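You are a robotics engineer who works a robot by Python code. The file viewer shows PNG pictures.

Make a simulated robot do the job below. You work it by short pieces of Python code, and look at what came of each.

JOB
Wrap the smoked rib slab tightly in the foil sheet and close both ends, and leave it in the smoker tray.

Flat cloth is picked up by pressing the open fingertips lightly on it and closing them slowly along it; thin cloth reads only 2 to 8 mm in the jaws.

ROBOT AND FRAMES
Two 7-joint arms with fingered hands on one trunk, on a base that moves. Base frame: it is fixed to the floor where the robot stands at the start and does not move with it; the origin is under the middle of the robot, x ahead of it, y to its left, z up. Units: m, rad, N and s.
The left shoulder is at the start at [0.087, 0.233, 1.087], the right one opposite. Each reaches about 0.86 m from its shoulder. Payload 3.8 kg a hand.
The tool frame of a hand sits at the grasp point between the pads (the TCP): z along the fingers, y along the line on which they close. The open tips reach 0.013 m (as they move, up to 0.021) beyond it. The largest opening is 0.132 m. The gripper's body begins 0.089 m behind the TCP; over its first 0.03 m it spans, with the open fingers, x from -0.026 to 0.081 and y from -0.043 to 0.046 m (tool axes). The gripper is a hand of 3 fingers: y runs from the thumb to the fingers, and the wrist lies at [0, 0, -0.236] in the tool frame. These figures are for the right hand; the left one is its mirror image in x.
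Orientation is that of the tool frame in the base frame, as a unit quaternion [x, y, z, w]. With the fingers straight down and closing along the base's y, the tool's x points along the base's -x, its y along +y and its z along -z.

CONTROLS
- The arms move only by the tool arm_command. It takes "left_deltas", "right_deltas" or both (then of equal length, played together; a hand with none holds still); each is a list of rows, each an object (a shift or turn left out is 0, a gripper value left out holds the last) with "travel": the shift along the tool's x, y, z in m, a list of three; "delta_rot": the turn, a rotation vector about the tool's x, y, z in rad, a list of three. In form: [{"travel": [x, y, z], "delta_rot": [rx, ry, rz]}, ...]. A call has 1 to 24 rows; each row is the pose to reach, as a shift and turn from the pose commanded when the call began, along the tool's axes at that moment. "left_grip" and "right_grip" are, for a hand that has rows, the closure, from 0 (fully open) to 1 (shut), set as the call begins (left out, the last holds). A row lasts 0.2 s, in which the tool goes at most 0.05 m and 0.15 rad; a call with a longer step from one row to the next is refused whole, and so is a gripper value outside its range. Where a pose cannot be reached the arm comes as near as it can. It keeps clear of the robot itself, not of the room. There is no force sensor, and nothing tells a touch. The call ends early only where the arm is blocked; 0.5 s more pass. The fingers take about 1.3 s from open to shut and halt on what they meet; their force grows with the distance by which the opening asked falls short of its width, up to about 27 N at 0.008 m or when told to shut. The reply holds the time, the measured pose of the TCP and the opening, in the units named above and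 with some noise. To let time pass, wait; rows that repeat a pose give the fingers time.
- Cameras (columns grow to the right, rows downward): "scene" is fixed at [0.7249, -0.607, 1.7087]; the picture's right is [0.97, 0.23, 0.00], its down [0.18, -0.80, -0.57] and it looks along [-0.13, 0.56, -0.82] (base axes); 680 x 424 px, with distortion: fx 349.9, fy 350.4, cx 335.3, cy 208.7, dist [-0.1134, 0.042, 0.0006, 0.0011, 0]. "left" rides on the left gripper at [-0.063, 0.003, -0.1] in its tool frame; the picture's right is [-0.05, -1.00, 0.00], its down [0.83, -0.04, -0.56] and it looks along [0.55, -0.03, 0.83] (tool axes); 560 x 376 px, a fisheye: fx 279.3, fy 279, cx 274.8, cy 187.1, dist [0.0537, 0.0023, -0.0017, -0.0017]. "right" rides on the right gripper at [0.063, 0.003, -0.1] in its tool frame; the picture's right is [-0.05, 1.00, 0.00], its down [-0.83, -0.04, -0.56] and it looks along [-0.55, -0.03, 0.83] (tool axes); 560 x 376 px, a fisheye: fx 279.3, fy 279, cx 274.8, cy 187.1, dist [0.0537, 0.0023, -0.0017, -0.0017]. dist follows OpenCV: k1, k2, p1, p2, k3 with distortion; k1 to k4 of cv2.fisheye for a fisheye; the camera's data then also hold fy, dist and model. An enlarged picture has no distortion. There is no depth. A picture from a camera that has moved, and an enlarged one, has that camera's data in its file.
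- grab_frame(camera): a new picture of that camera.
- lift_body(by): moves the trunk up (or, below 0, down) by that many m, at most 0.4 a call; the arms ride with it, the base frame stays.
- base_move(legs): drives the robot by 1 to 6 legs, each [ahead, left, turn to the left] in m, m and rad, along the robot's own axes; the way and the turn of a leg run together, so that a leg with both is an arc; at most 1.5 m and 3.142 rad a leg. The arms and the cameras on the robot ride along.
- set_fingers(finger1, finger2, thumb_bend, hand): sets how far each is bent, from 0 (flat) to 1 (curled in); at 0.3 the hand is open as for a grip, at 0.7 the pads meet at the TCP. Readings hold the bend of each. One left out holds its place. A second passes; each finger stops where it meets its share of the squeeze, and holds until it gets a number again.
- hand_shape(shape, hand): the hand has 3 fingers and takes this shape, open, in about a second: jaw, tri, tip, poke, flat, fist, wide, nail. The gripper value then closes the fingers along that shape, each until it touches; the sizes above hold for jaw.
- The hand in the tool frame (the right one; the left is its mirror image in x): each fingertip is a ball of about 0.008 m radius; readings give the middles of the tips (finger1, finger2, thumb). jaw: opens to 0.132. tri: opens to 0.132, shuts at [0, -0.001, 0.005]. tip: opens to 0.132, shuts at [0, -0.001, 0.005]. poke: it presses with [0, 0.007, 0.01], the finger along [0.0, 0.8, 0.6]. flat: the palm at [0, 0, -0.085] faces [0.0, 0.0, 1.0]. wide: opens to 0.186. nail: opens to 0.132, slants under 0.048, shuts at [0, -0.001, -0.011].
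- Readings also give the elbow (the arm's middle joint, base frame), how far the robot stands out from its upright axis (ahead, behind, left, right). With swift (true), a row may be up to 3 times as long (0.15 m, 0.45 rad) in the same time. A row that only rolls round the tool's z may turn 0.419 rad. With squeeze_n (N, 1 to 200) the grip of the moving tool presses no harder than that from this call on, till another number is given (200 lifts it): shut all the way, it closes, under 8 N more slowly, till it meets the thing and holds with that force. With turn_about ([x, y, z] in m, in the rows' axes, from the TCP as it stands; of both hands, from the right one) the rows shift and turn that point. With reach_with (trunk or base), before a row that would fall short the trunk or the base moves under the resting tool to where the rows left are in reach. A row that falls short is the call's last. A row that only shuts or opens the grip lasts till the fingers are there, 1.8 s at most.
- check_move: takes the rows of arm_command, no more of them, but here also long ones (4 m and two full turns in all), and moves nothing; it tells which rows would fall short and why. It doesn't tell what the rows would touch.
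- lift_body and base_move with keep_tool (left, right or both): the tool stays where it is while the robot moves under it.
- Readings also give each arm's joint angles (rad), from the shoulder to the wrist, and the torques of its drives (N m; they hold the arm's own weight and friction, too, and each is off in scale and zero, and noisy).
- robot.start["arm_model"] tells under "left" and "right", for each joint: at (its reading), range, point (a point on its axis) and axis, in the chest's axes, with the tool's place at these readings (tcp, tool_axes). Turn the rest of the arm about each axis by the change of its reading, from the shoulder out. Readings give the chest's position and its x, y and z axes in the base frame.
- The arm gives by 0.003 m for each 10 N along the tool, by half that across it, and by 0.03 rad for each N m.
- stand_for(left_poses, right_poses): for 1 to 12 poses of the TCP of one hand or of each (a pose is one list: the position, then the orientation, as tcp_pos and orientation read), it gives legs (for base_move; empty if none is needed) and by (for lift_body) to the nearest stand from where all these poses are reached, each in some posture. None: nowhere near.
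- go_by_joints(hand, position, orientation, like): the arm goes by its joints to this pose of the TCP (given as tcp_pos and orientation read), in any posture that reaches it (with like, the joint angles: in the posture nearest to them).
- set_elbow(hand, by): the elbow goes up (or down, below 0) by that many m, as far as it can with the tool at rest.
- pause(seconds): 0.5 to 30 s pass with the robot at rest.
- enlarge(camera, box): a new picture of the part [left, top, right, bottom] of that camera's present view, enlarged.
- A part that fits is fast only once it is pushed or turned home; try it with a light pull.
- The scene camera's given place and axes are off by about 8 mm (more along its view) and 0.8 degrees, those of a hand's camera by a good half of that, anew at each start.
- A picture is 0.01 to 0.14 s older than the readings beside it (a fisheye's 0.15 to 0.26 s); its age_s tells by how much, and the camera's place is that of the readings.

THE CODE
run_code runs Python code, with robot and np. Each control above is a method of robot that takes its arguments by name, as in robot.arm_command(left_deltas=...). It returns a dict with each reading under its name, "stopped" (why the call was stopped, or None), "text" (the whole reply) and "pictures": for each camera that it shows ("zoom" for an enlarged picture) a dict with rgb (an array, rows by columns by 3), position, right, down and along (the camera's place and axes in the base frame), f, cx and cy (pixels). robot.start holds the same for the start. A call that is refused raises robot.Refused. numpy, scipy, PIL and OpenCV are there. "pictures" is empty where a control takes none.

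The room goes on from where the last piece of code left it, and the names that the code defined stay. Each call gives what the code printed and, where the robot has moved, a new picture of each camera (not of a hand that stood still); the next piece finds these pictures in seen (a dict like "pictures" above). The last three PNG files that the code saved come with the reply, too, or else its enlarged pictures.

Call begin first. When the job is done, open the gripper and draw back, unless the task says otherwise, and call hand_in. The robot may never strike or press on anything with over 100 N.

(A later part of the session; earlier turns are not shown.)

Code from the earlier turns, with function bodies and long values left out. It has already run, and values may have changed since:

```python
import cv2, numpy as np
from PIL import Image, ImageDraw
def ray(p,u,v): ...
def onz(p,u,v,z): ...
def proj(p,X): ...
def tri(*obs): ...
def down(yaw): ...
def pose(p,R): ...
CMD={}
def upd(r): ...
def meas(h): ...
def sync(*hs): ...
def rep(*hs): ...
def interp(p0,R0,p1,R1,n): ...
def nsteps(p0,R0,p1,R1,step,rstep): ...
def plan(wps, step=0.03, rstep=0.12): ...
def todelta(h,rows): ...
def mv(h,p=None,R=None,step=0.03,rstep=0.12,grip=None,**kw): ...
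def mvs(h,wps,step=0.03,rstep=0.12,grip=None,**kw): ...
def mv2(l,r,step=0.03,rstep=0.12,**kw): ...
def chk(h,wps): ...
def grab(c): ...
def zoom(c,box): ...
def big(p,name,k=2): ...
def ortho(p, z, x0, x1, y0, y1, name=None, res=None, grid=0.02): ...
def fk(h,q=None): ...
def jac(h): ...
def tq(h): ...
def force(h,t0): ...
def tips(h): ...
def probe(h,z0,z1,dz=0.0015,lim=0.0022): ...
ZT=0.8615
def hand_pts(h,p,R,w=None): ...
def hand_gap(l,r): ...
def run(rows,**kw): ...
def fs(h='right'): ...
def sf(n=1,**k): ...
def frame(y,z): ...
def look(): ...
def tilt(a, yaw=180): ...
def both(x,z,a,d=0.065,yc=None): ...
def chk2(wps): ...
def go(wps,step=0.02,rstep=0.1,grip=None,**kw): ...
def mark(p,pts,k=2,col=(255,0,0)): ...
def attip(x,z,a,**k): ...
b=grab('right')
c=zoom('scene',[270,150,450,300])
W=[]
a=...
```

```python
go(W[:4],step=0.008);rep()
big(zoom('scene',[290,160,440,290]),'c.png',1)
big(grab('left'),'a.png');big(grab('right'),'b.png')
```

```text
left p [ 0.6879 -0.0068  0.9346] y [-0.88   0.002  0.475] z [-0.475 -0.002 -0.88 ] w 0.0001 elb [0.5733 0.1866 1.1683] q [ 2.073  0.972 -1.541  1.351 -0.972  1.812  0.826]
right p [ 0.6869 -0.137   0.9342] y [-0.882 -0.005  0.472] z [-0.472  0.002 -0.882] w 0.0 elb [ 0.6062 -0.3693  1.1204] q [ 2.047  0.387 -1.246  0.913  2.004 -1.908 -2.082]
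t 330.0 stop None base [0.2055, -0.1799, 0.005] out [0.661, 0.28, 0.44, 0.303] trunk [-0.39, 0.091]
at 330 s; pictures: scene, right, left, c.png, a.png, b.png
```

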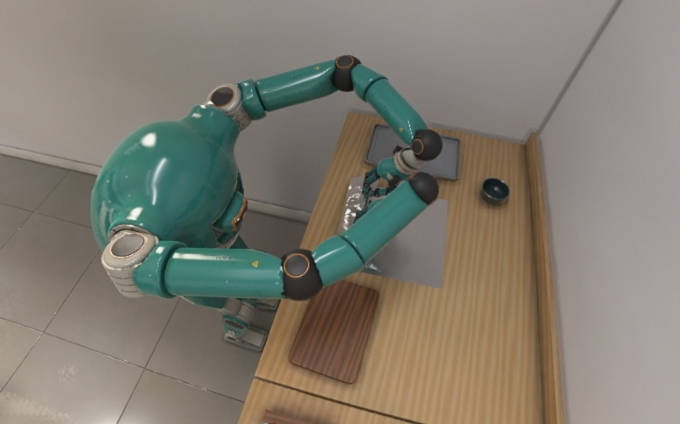

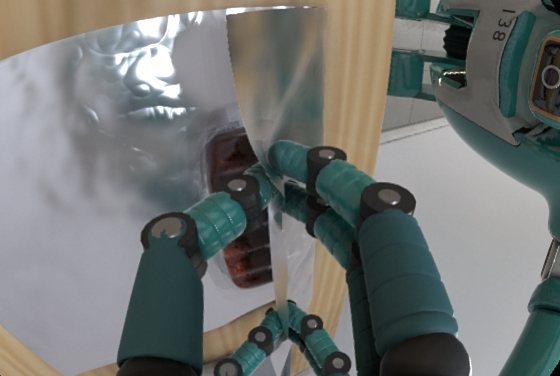

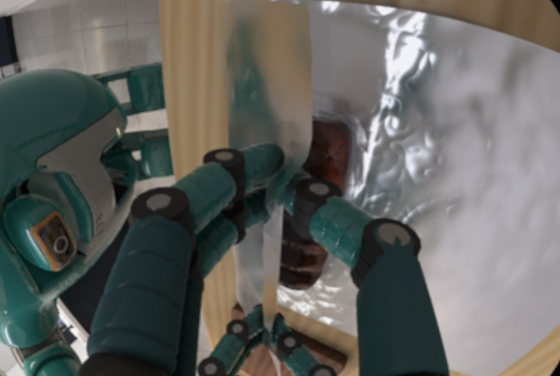

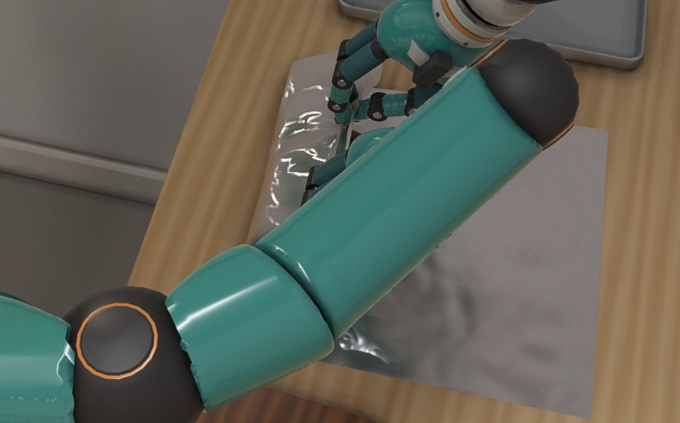

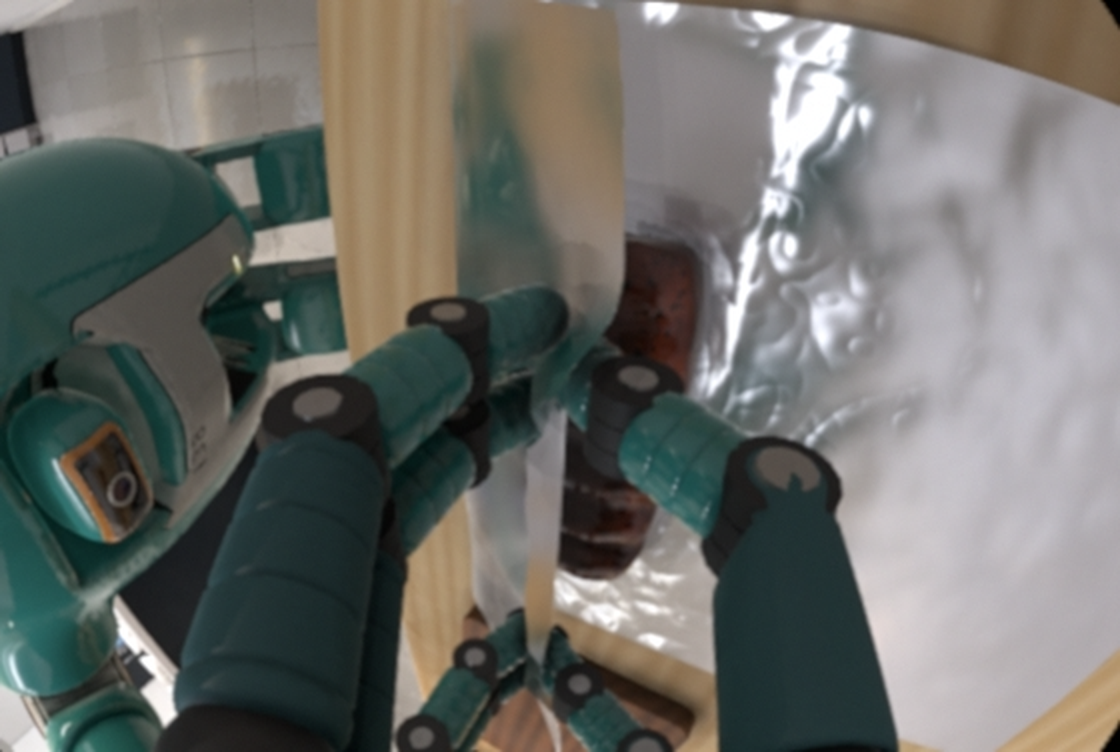

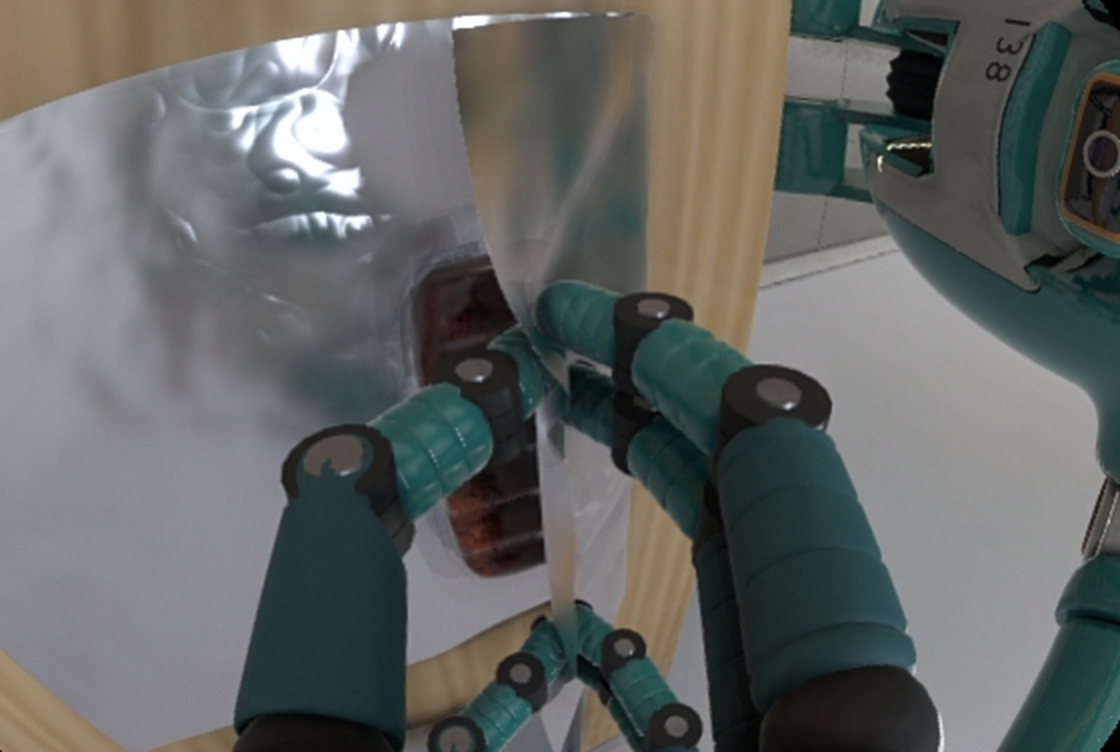

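```python
go([attip(.697,.914,-33),attip(.702,.900,-35)],step=0.005);rep()
a=grab('left');b=grab('right')
go([attip(.712,.893,-35)],step=0.004,grip=0.85)
go([attip(.712,.893,-35)]);fs('left');fs('right');print(tips('left'),tips('right'))
c=grab('left');d=grab('right')
Image.fromarray(np.vstack([np.hstack([a['rgb'],b['rgb']]),np.hstack([c['rgb'],d['rgb']])])).save('a.png')
```

```text
left p [ 0.704  -0.0077  0.9046] y [-0.82  -0.001  0.572] z [-0.572 -0.003 -0.82 ] w 0.0001 elb [0.5877 0.1524 1.1352] q [ 2.005  0.84  -1.564  1.108 -0.963  1.895  0.707]
right p [ 0.7034 -0.1366  0.9033] y [-0.818 -0.001  0.576] z [-0.576 -0.005 -0.818] w 0.0 elb [ 0.5934 -0.3033  1.1019] q [ 2.04   0.175 -1.279  0.428  1.963 -2.026 -2.354]
t 332.8 stop None base [0.2055, -0.1799, 0.005] out [0.7, 0.28, 0.408, 0.313] trunk [-0.39, 0.091]
 err right [-0.0037  0.      0.0017] 0.004
[0.64, 0.64, 0.64] [[-0.0127, 0.0182, 0.0047], [0.0119, 0.0179, 0.0055], [-0.0004, -0.0189, 0.0042]] 0.0204 jaw None
[0.64, 0.64, 0.64] [[0.0123, 0.0173, 0.0044], [-0.0114, 0.0181, 0.0054], [0.0003, -0.0192, 0.0044]] 0.0198 jaw None
[[ 0.6946  0.0066  0.9033]
 [ 0.6944 -0.018   0.9025]
 [ 0.7252 -0.0057  0.8822]] [[ 0.6945 -0.1493  0.9051]
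 [ 0.6933 -0.1256  0.9048]
 [ 0.7244 -0.1372  0.8842]]
at 335 s; pictures: scene, right, left, a.png
```

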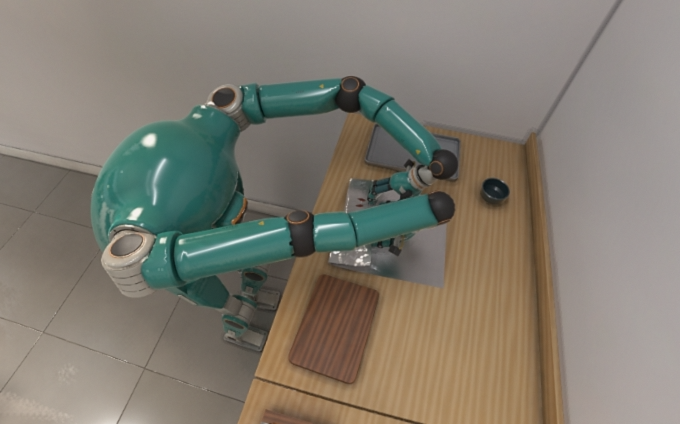

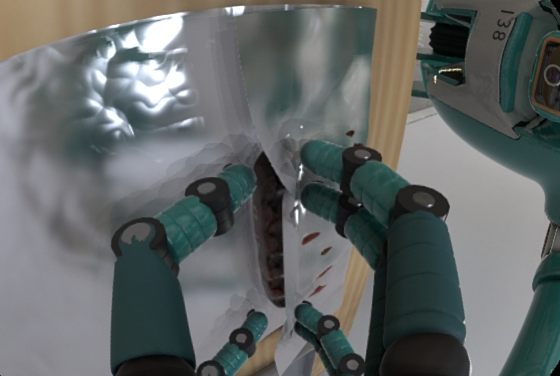

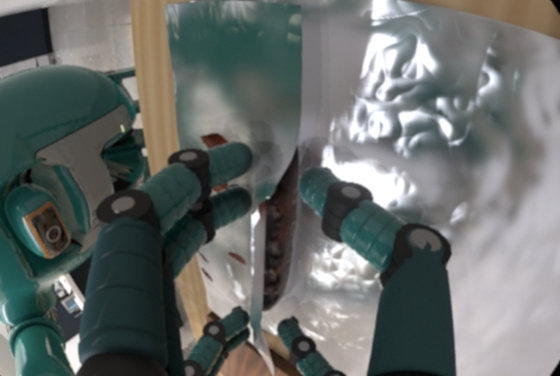

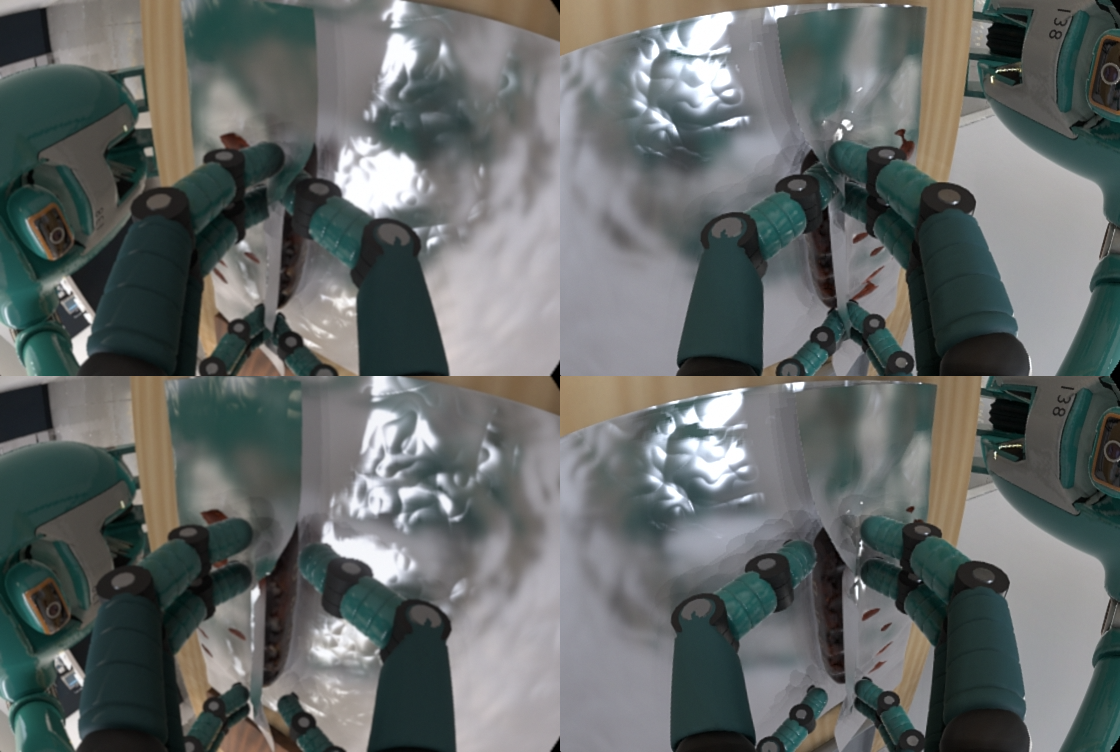

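```python
def atfing(x,z,a,s=0.018,**k):
    o=tilt(a).apply([0,s,0.005]);return both(x-o[0],z-o[2],a,**k)
go([atfing(.694,.899,-25),atfing(.703,.897,-20),atfing(.712,.891,-15),atfing(.715,.883,-12)],step=0.004)
print(tips('left'),tips('right'))
go([atfing(.728,.885,-10),atfing(.73,.93,0)],step=0.01)
go([both(.68,1.0,0,d=0.13)],grip=0.2);rep()
def views(zs=True):
    a=grab('left');b=grab('right');big(a,'a.png');big(b,'b.png');return a,b
a,b=views()
big(zoom('scene',[290,160,460,300]),'c.png',1)
```

```text
err right [-0.0057  0.0002  0.0078] 0.01
[[ 0.7119  0.0053  0.8834]
 [ 0.7132 -0.0186  0.8825]
 [ 0.7483 -0.007   0.876 ]] [[ 0.71   -0.1491  0.8911]
 [ 0.7094 -0.1255  0.8919]
 [ 0.7458 -0.137   0.8836]]
 err right [-0.0054 -0.0019  0.0003] 0.005
 err right [-0.0038 -0.0019  0.0004] 0.005
left p [0.6788 0.059  0.9975] y [-1.     0.     0.006] z [-0.006  0.    -1.   ] w 0.1058 elb [0.4801 0.281  1.218 ] q [ 2.26   1.395 -1.531  1.869 -1.197  1.587  0.939]
right p [ 0.6762 -0.2039  1.0004] y [-1.     0.003  0.001] z [-0.001  0.004 -1.   ] w 0.1047 elb [ 0.5634 -0.4791  1.2628] q [ 2.454  0.845 -1.651  1.672  2.072 -1.428 -1.869]
t 343.0 stop None base [0.2055, -0.1799, 0.005] out [0.555, 0.28, 0.534, 0.368] trunk [-0.392, 0.09]
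at 343 s; pictures: scene, right, left, a.png, b.png, c.png
```

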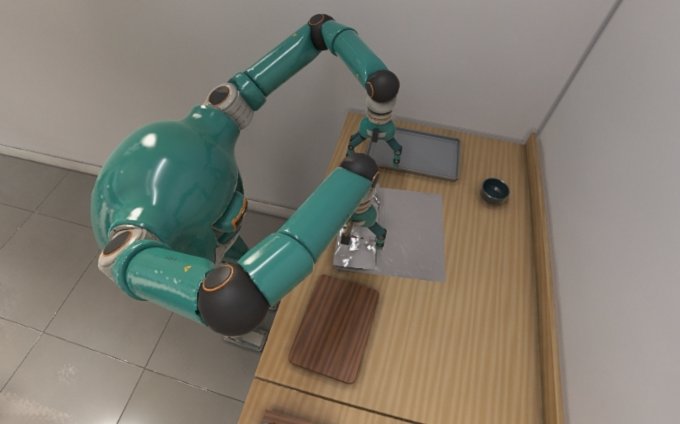

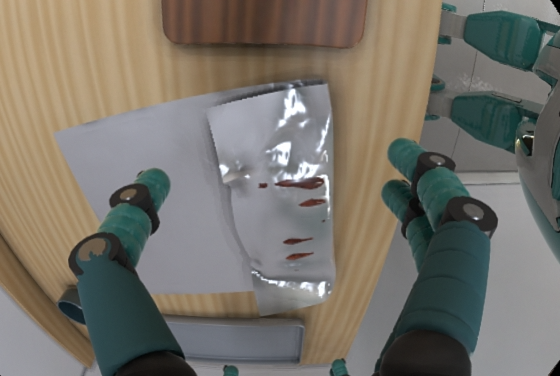

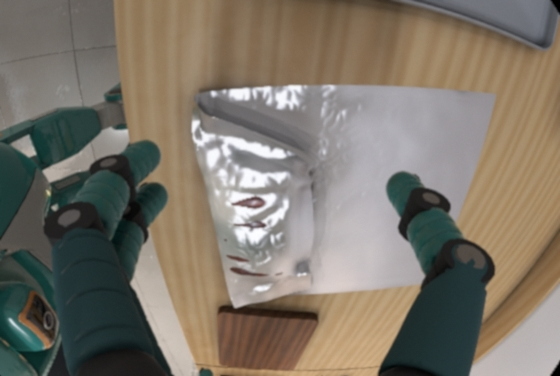

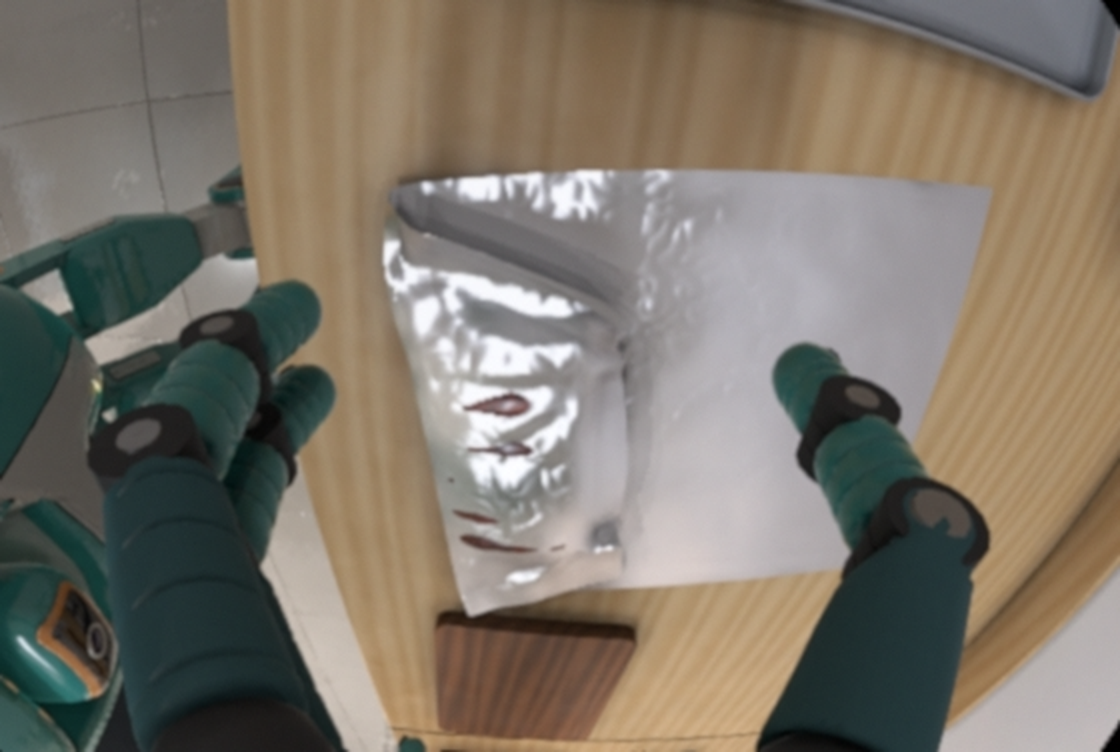

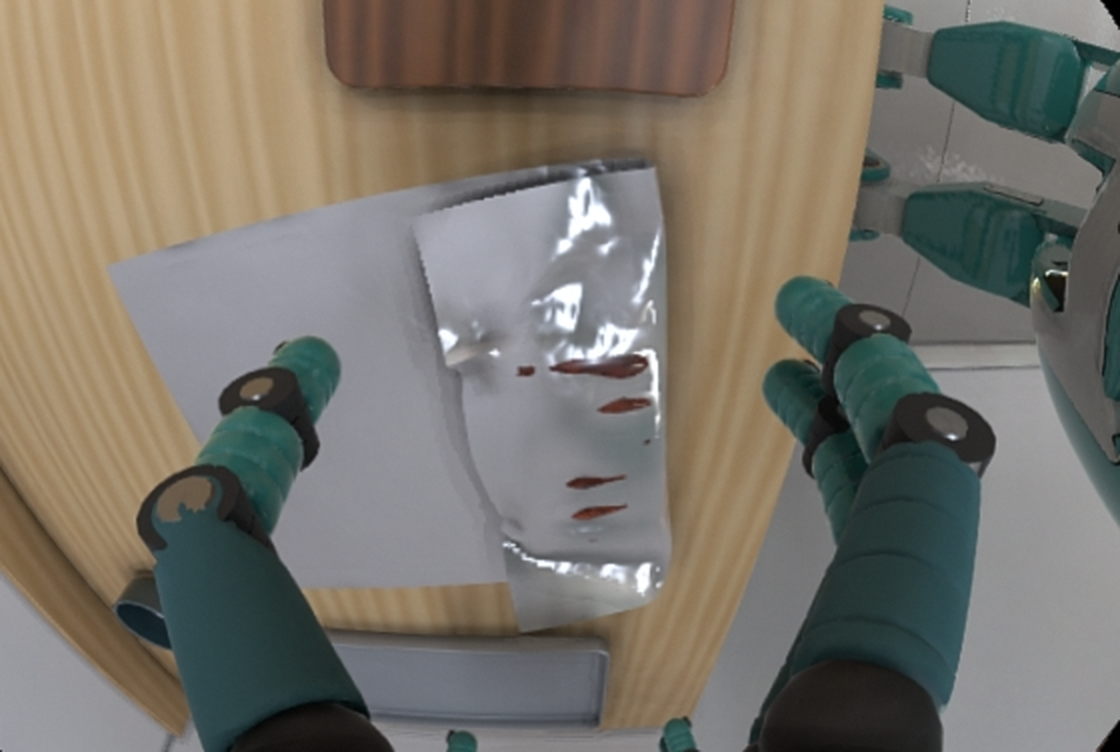

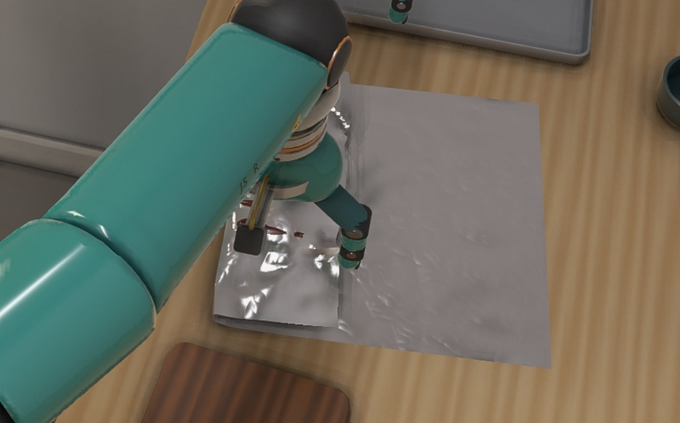

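```python
def two(z,box,name,ps=None):
    ps=ps or (a,b)
    ims=[ortho(p,z,*box,res=max(box[1]-box[0],box[3]-box[2])/700) for p in ps]
    W_=sum(i.width for i in ims);im=Image.new('RGB',(W_,ims[0].height));x=0
    for i in ims: im.paste(i,(x,0));x+=i.width
    im.save(name)
two(ZT+.001,(.56,.96,-.26,.12),'o1.png')
two(.891,(.56,.78,-.25,.11),'o2.png')
print('flap right corner',tri((a,622/2,580/2),(b,414/2,217/2)))
print('flap left corner',tri((a,622/2,335/2),(b,520/2,632/2)))
print('ridge',tri((a,500/2,405/2),(b,598/2,513/2)),tri((a,495/2,545/2),(b,600/2,368/2)))
```

```text
flap right corner (array([ 0.7381, -0.1954,  0.8708]), [0.0025, 0.0025])
flap left corner (array([0.7056, 0.0277, 0.9313]), [0.0014, 0.0014])
ridge (array([ 0.6596, -0.0329,  0.8937]), [0.0001, 0.0001]) (array([ 0.6577, -0.1302,  0.8966]), [0.0011, 0.0011])
at 343 s; pictures: o1.png, o2.png
```

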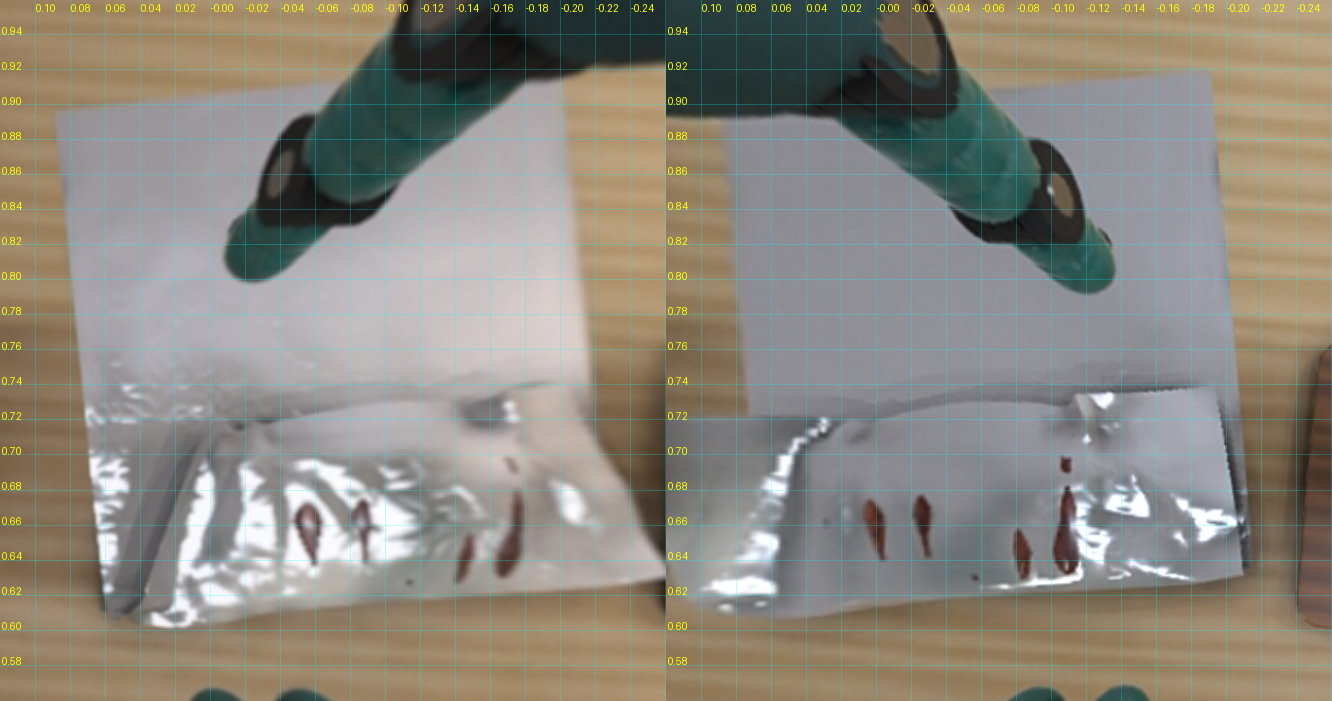

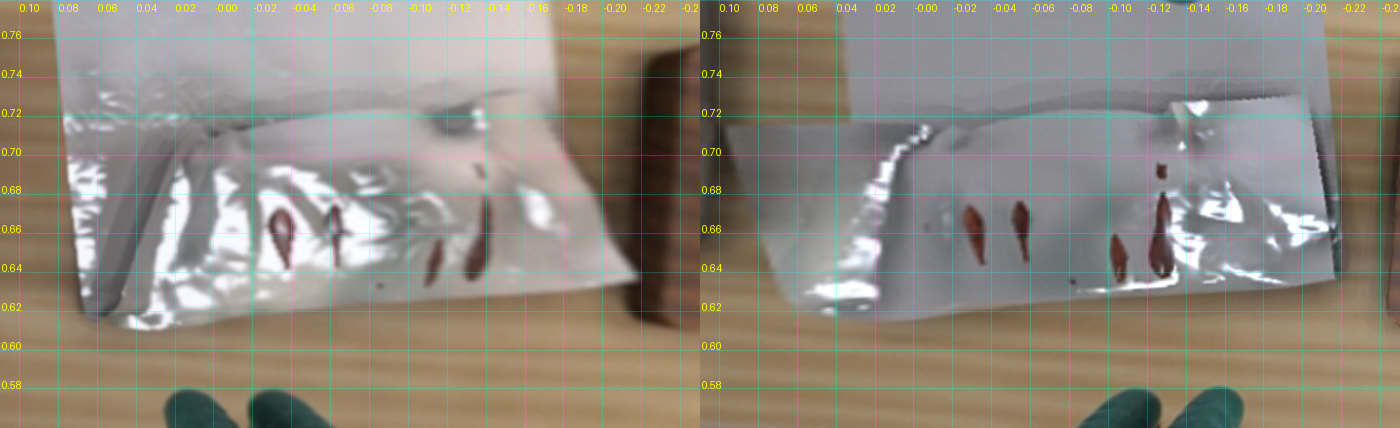

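```python
mv('right',[.67,-.24,1.0])
mv('left',[.676,-.025,.96],down(184),grip=0.77)
mvs('left',[([.676,-.025,.911],None),([.674,.010,.908],None),([.672,.03,.895],None),([.670,.05,.884],None)],step=0.006)
mv('left',[.67,.055,.93],step=0.015)
mv('left',[.68,.06,1.0],down(180),grip=0.2)
mv('right',[.68,-.20,1.0])
a,b=views()
```

```text
err right [-0.0045 -0.0003  0.0015] 0.006
 err left [-0.0032  0.0001 -0.0026] 0.007
 err right [-0.0037 -0.0037 -0.0007] 0.006
at 354 s; pictures: scene, left, a.png, b.png
```

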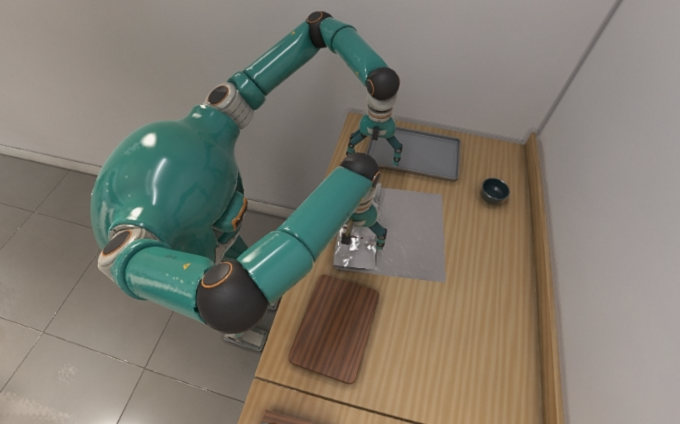

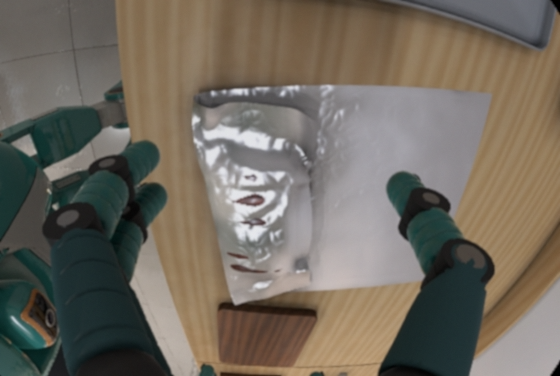

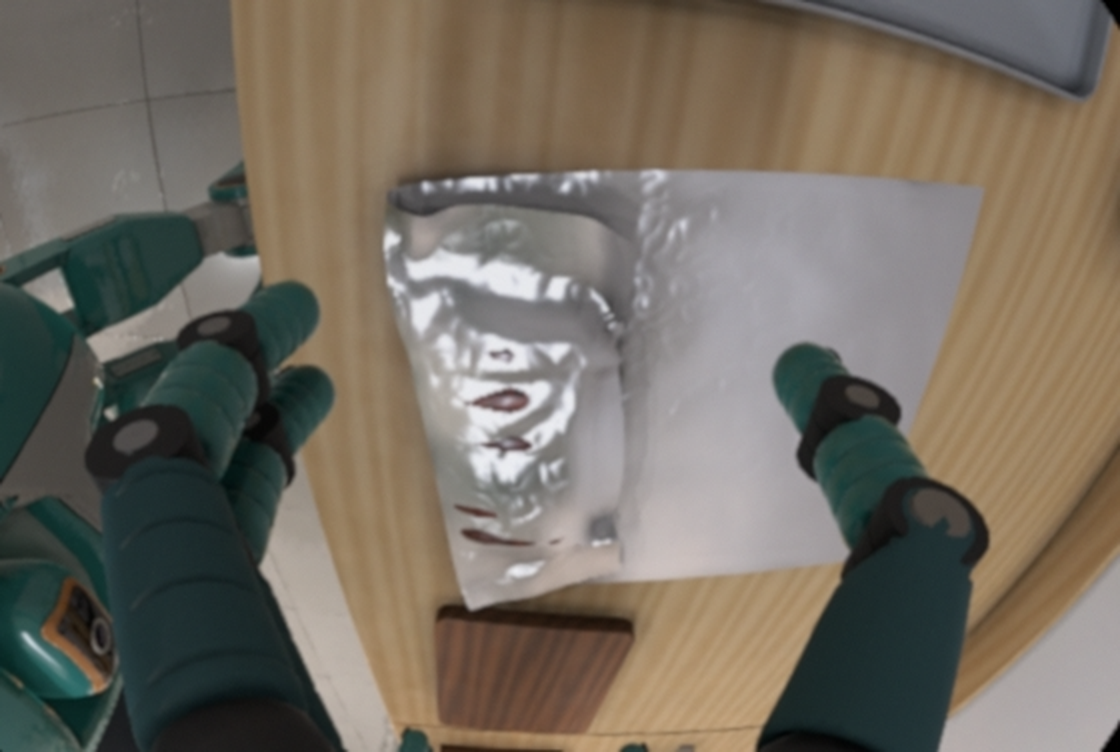

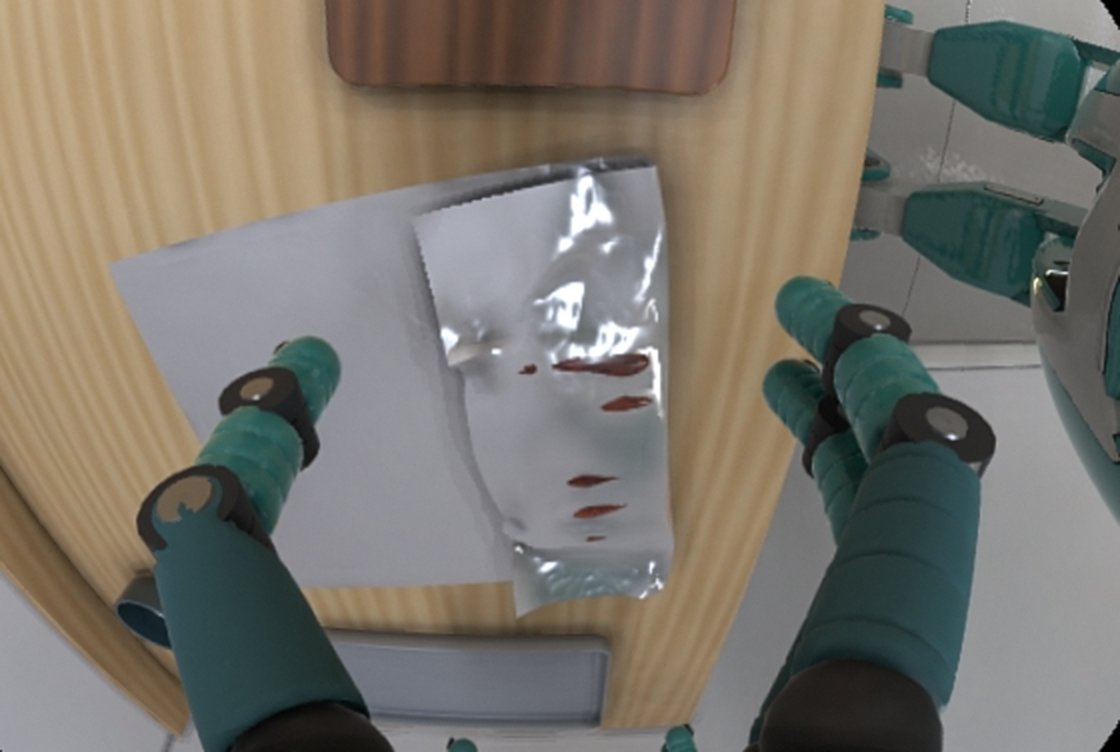

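```python
upd(robot.set_elbow(hand='right',by=-0.07));rep('right')
mv('right',[.67,-.24,1.0])
mv('left',[.685,.025,.96],down(184),grip=0.77)
mvs('left',[([.685,.025,.915],None),([.688,.04,.895],None),([.688,.05,.877],None)],step=0.006)
mv('left',[.688,.05,.93],step=0.015)
mv('left',[.68,.06,1.0],down(180),grip=0.2)
mv('right',[.68,-.20,1.0])
a,b=views();rep()
two(.891,(.56,.78,-.25,.11),'o2.png')
```

```text
right p [ 0.6758 -0.2025  1.0008] y [-1.     0.004 -0.001] z [ 0.001  0.004 -1.   ] w 0.1047 elb [ 0.5896 -0.4885  1.1955] q [ 2.183  0.813 -1.258  1.663  1.857 -1.682 -1.77 ]
t 355.5 stop None base [0.2055, -0.1799, 0.005] out [0.555, 0.28, 0.536, 0.368] trunk [-0.392, 0.09]
 err right [-0.0049 -0.0011  0.001 ] 0.006
 err left [-0.0047  0.0011  0.0029] 0.006
 err right [-0.0055 -0.0015 -0.0003] 0.007
left p [0.6804 0.0593 1.0017] y [-1.    -0.     0.004] z [-0.004  0.004 -1.   ] w 0.1055 elb [0.4833 0.2834 1.2203] q [ 2.258  1.391 -1.524  1.861 -1.197  1.595  0.935]
right p [ 0.6745 -0.2015  0.9997] y [-1.     0.003  0.003] z [-0.003  0.006 -1.   ] w 0.1047 elb [ 0.5899 -0.4859  1.1905] q [ 2.166  0.805 -1.241  1.67   1.845 -1.691 -1.758]
t 365.3 stop None base [0.2055, -0.1799, 0.005] out [0.555, 0.28, 0.533, 0.367] trunk [-0.392, 0.09]
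at 365 s; pictures: scene, a.png, b.png, o2.png
```

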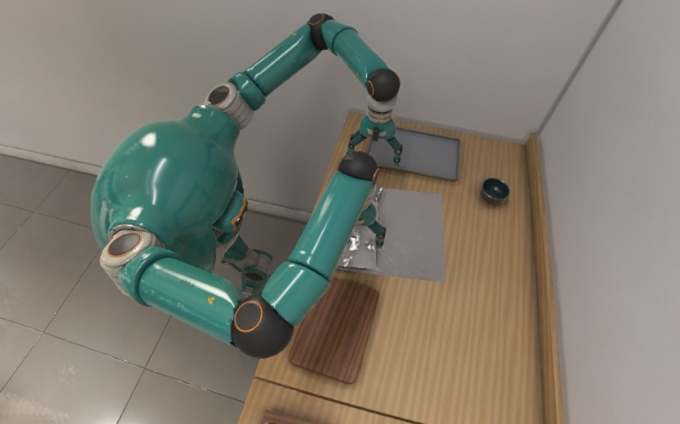

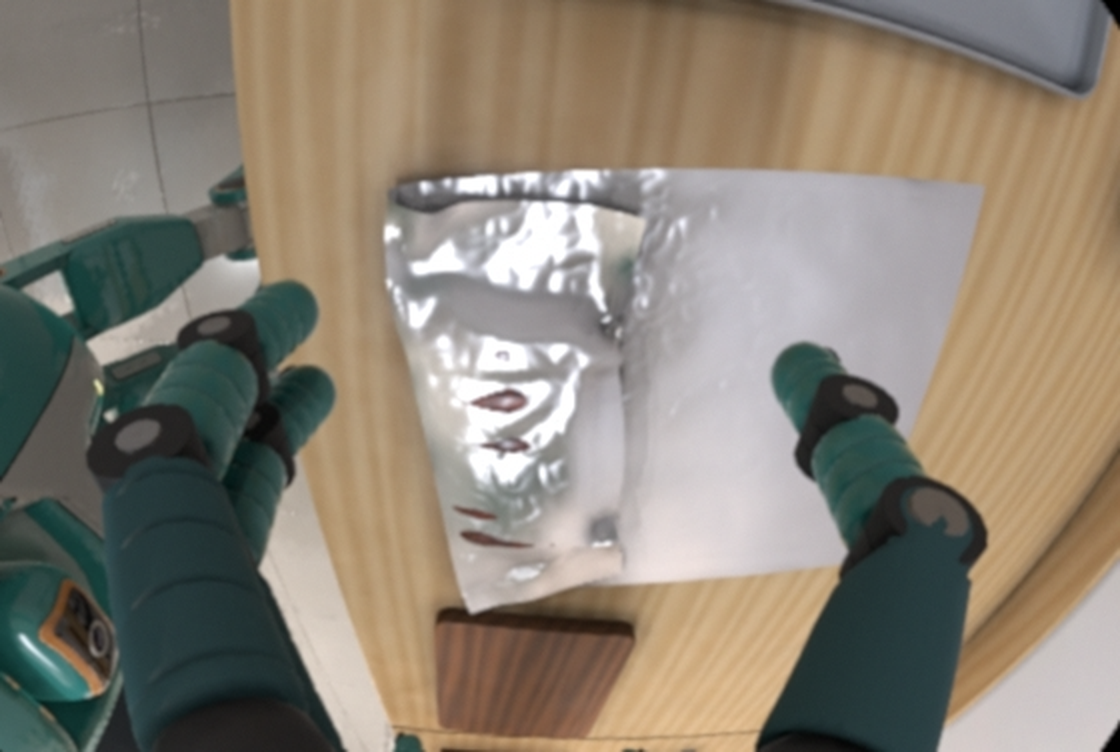

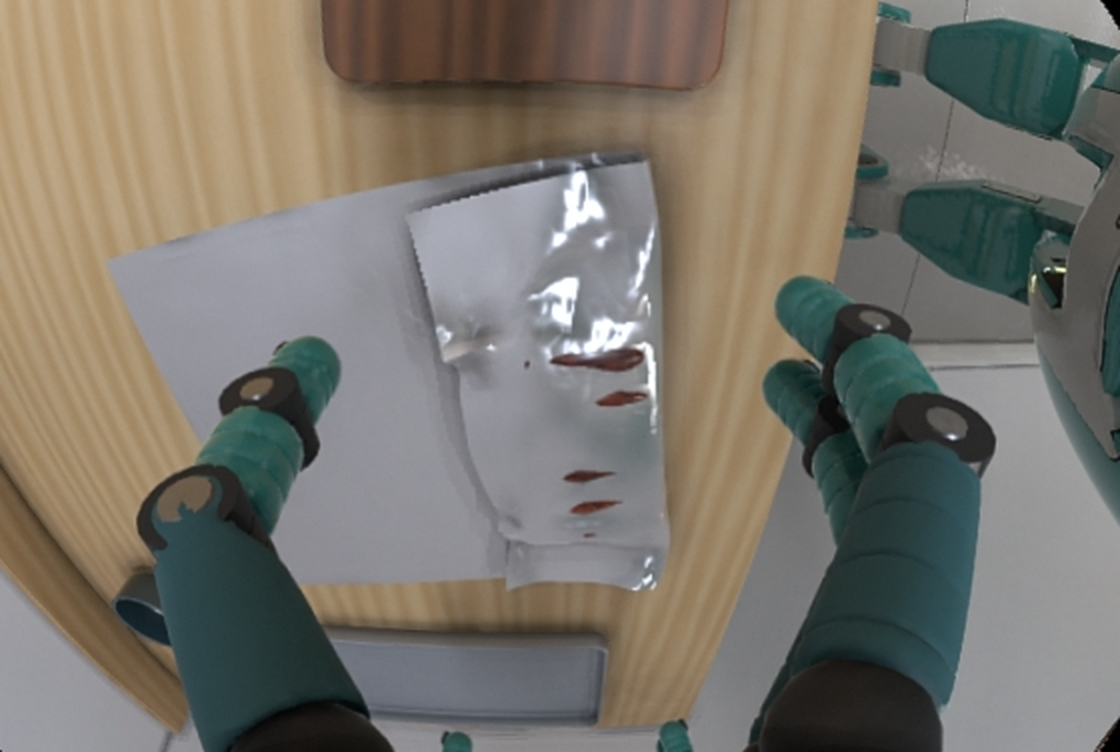

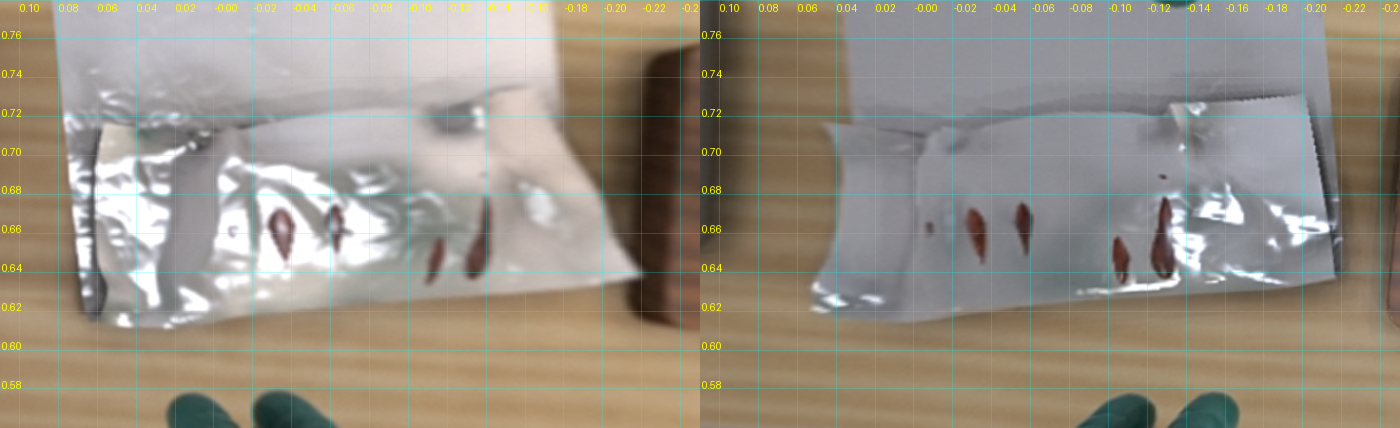

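```python
CMD['right']=(CMD['right'][0]+np.array([-.0047,-.0015,.0003]),CMD['right'][1])
mv('left',[.68,.10,1.0])
mv('right',[.666,-.07,.96],down(184.5),grip=0.26);mv('right');rep('right')
mv('right',[.666,-.07,.881],step=0.008)
p1=grab('left')
mv('right',grip=1.0,squeeze_n=10);mv('right');fs();rep('right');print(tips('right'))
big(p1,'c.png');a,b=views()
```

```text
right p [ 0.6664 -0.0695  0.9576] y [-0.997 -0.075 -0.   ] z [-0.     0.003 -1.   ] w 0.0971 elb [ 0.5986 -0.3611  1.1752] q [ 2.236  0.417 -1.332  1.36   1.801 -1.604 -1.777]
t 367.9 stop None base [0.2055, -0.1799, 0.005] out [0.554, 0.28, 0.555, 0.302] trunk [-0.392, 0.09]
[0.46, 0.47, 0.45] [[0.012, 0.047, 0.0049], [-0.0126, 0.0455, 0.005], [-0.0002, -0.0536, 0.0039]] 0.0794 jaw None
right p [ 0.666  -0.0702  0.881 ] y [-0.997 -0.075 -0.002] z [ 0.001  0.004 -1.   ] w 0.0794 elb [ 0.6062 -0.3636  1.1343] q [ 2.107  0.394 -1.388  1.408  1.686 -1.504 -1.747]
t 372.1 stop None base [0.2055, -0.1799, 0.005] out [0.554, 0.28, 0.554, 0.303] trunk [-0.392, 0.09]
[[ 0.62   -0.0857  0.876 ]
 [ 0.6197 -0.061   0.876 ]
 [ 0.7194 -0.066   0.8772]]
at 372 s; pictures: scene, right, left, c.png, a.png, b.png
```

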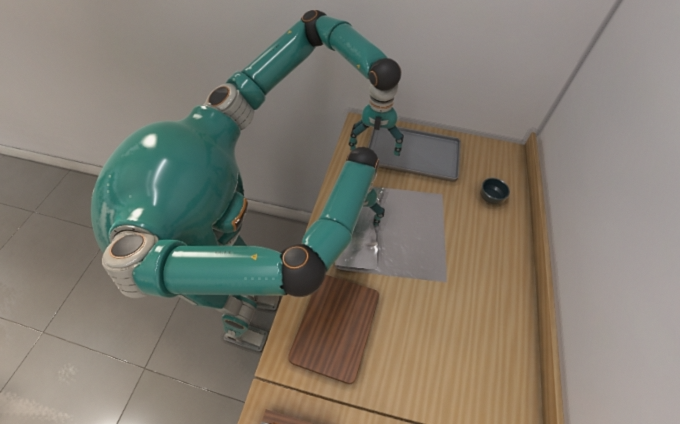

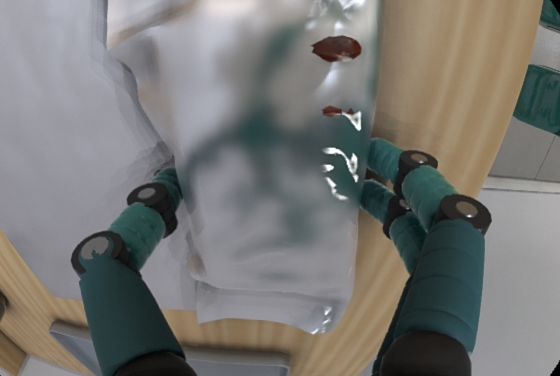

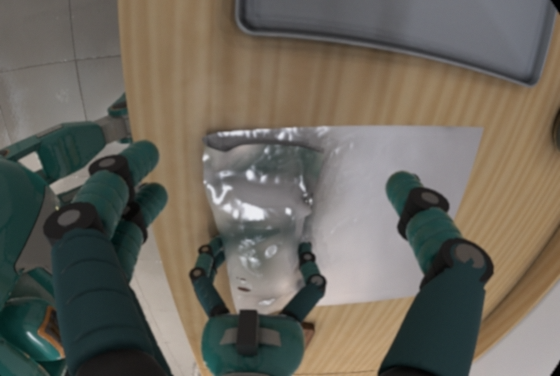

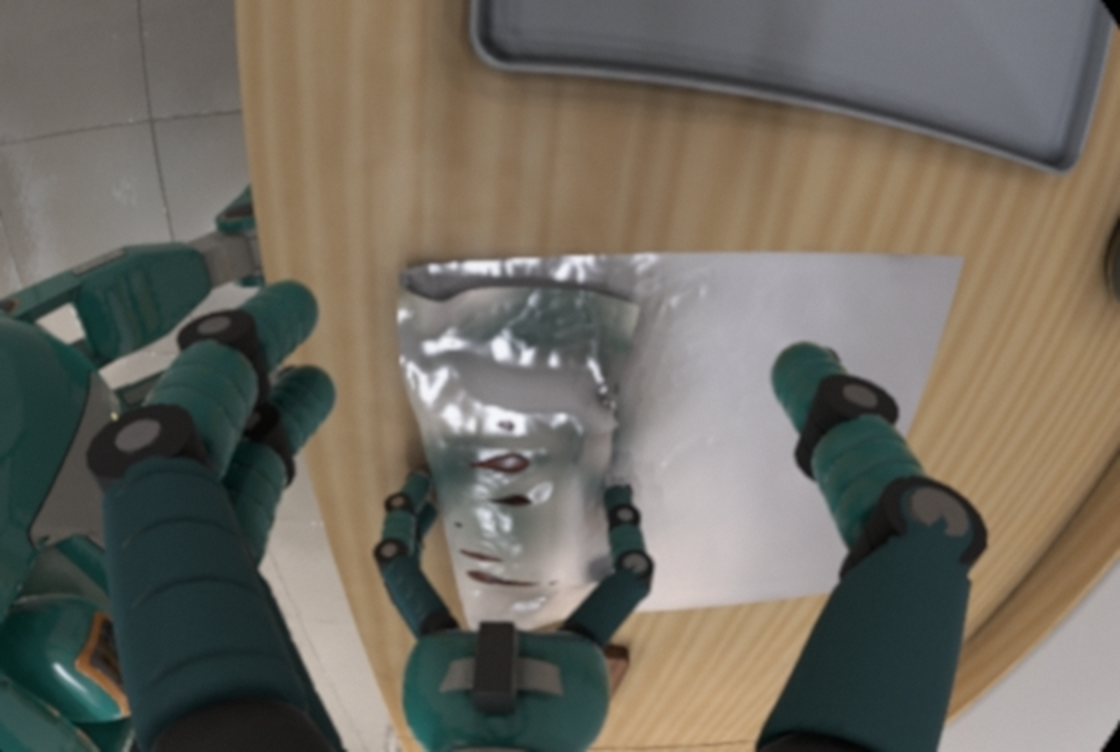

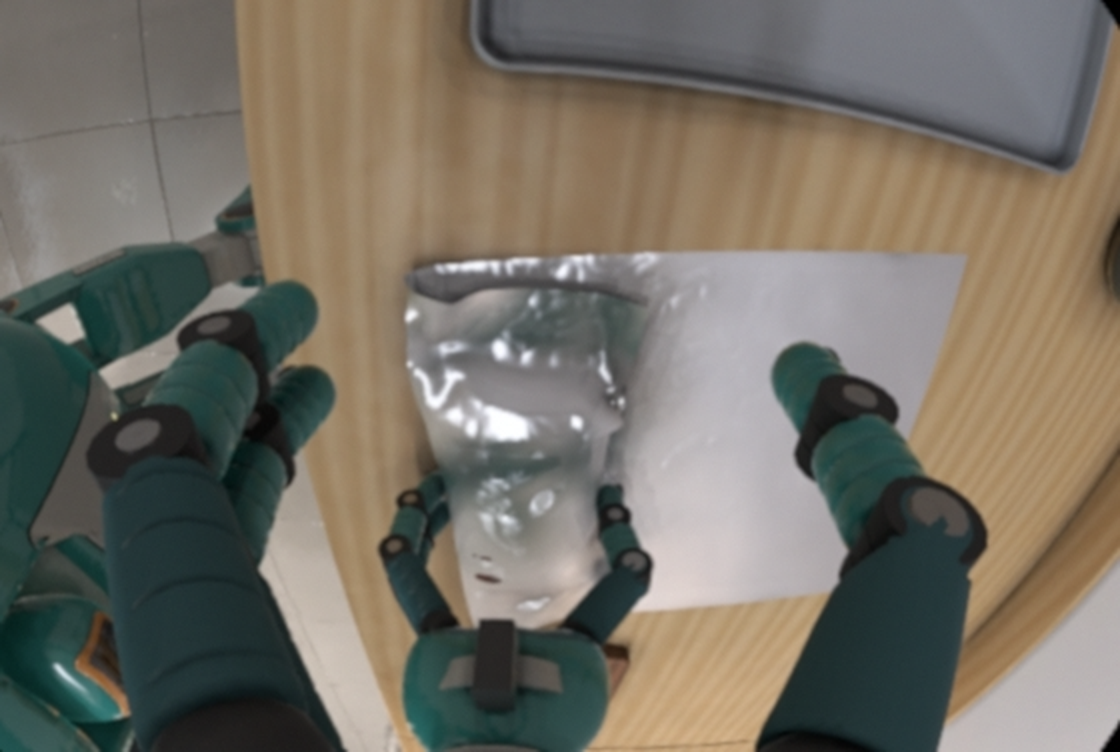

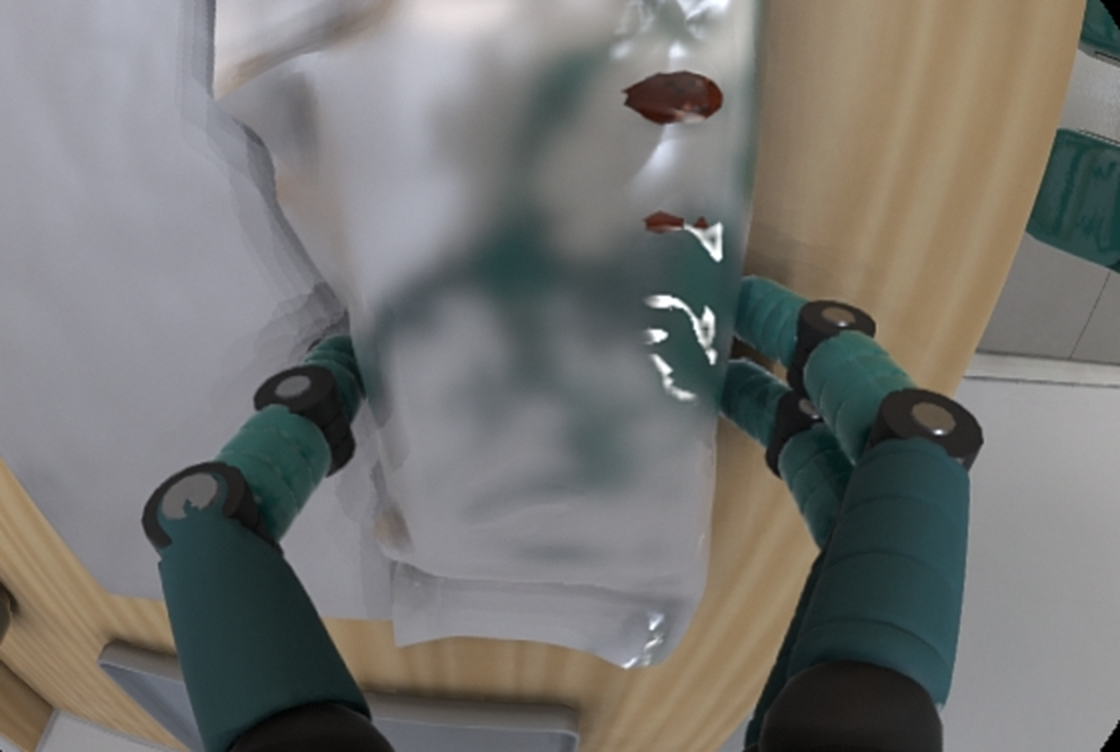

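```python
mv('right',[.582,-.072,.881],down(180),step=0.006);fs();print(tips('right'))
mv('right',grip=0.28);mv('right')
mv('right',[.582,-.072,.93],step=0.012)
mv2(([.68,.06,1.0],down(180)),([.68,-.20,1.0],down(180)),right_grip=0.2);rep()
a,b=views()
two(ZT+.001,(.50,.90,-.26,.12),'o1.png')
```

```text
[0.46, 0.47, 0.46] [[0.012, 0.047, 0.0049], [-0.012, 0.0469, 0.0057], [-0.0001, -0.0509, 0.0033]] 0.0791 jaw None
[[ 0.5344 -0.0843  0.8749]
 [ 0.5344 -0.0603  0.8742]
 [ 0.6322 -0.0718  0.8768]]
left p [0.6768 0.0603 0.9994] y [-1.    -0.     0.006] z [-0.006  0.006 -1.   ] w 0.1055 elb [0.479  0.2825 1.2228] q [ 2.293  1.401 -1.564  1.873 -1.187  1.58   0.932]
right p [ 0.6794 -0.1999  0.9998] y [-1.    -0.004 -0.001] z [ 0.001  0.001 -1.   ] w 0.1046 elb [ 0.5922 -0.4855  1.1918] q [ 2.175  0.796 -1.244  1.648  1.84  -1.695 -1.777]
t 379.9 stop None base [0.2054, -0.18, 0.005] out [0.553, 0.28, 0.535, 0.364] trunk [-0.392, 0.09]
at 380 s; pictures: scene, right, left, a.png, b.png, o1.png
```

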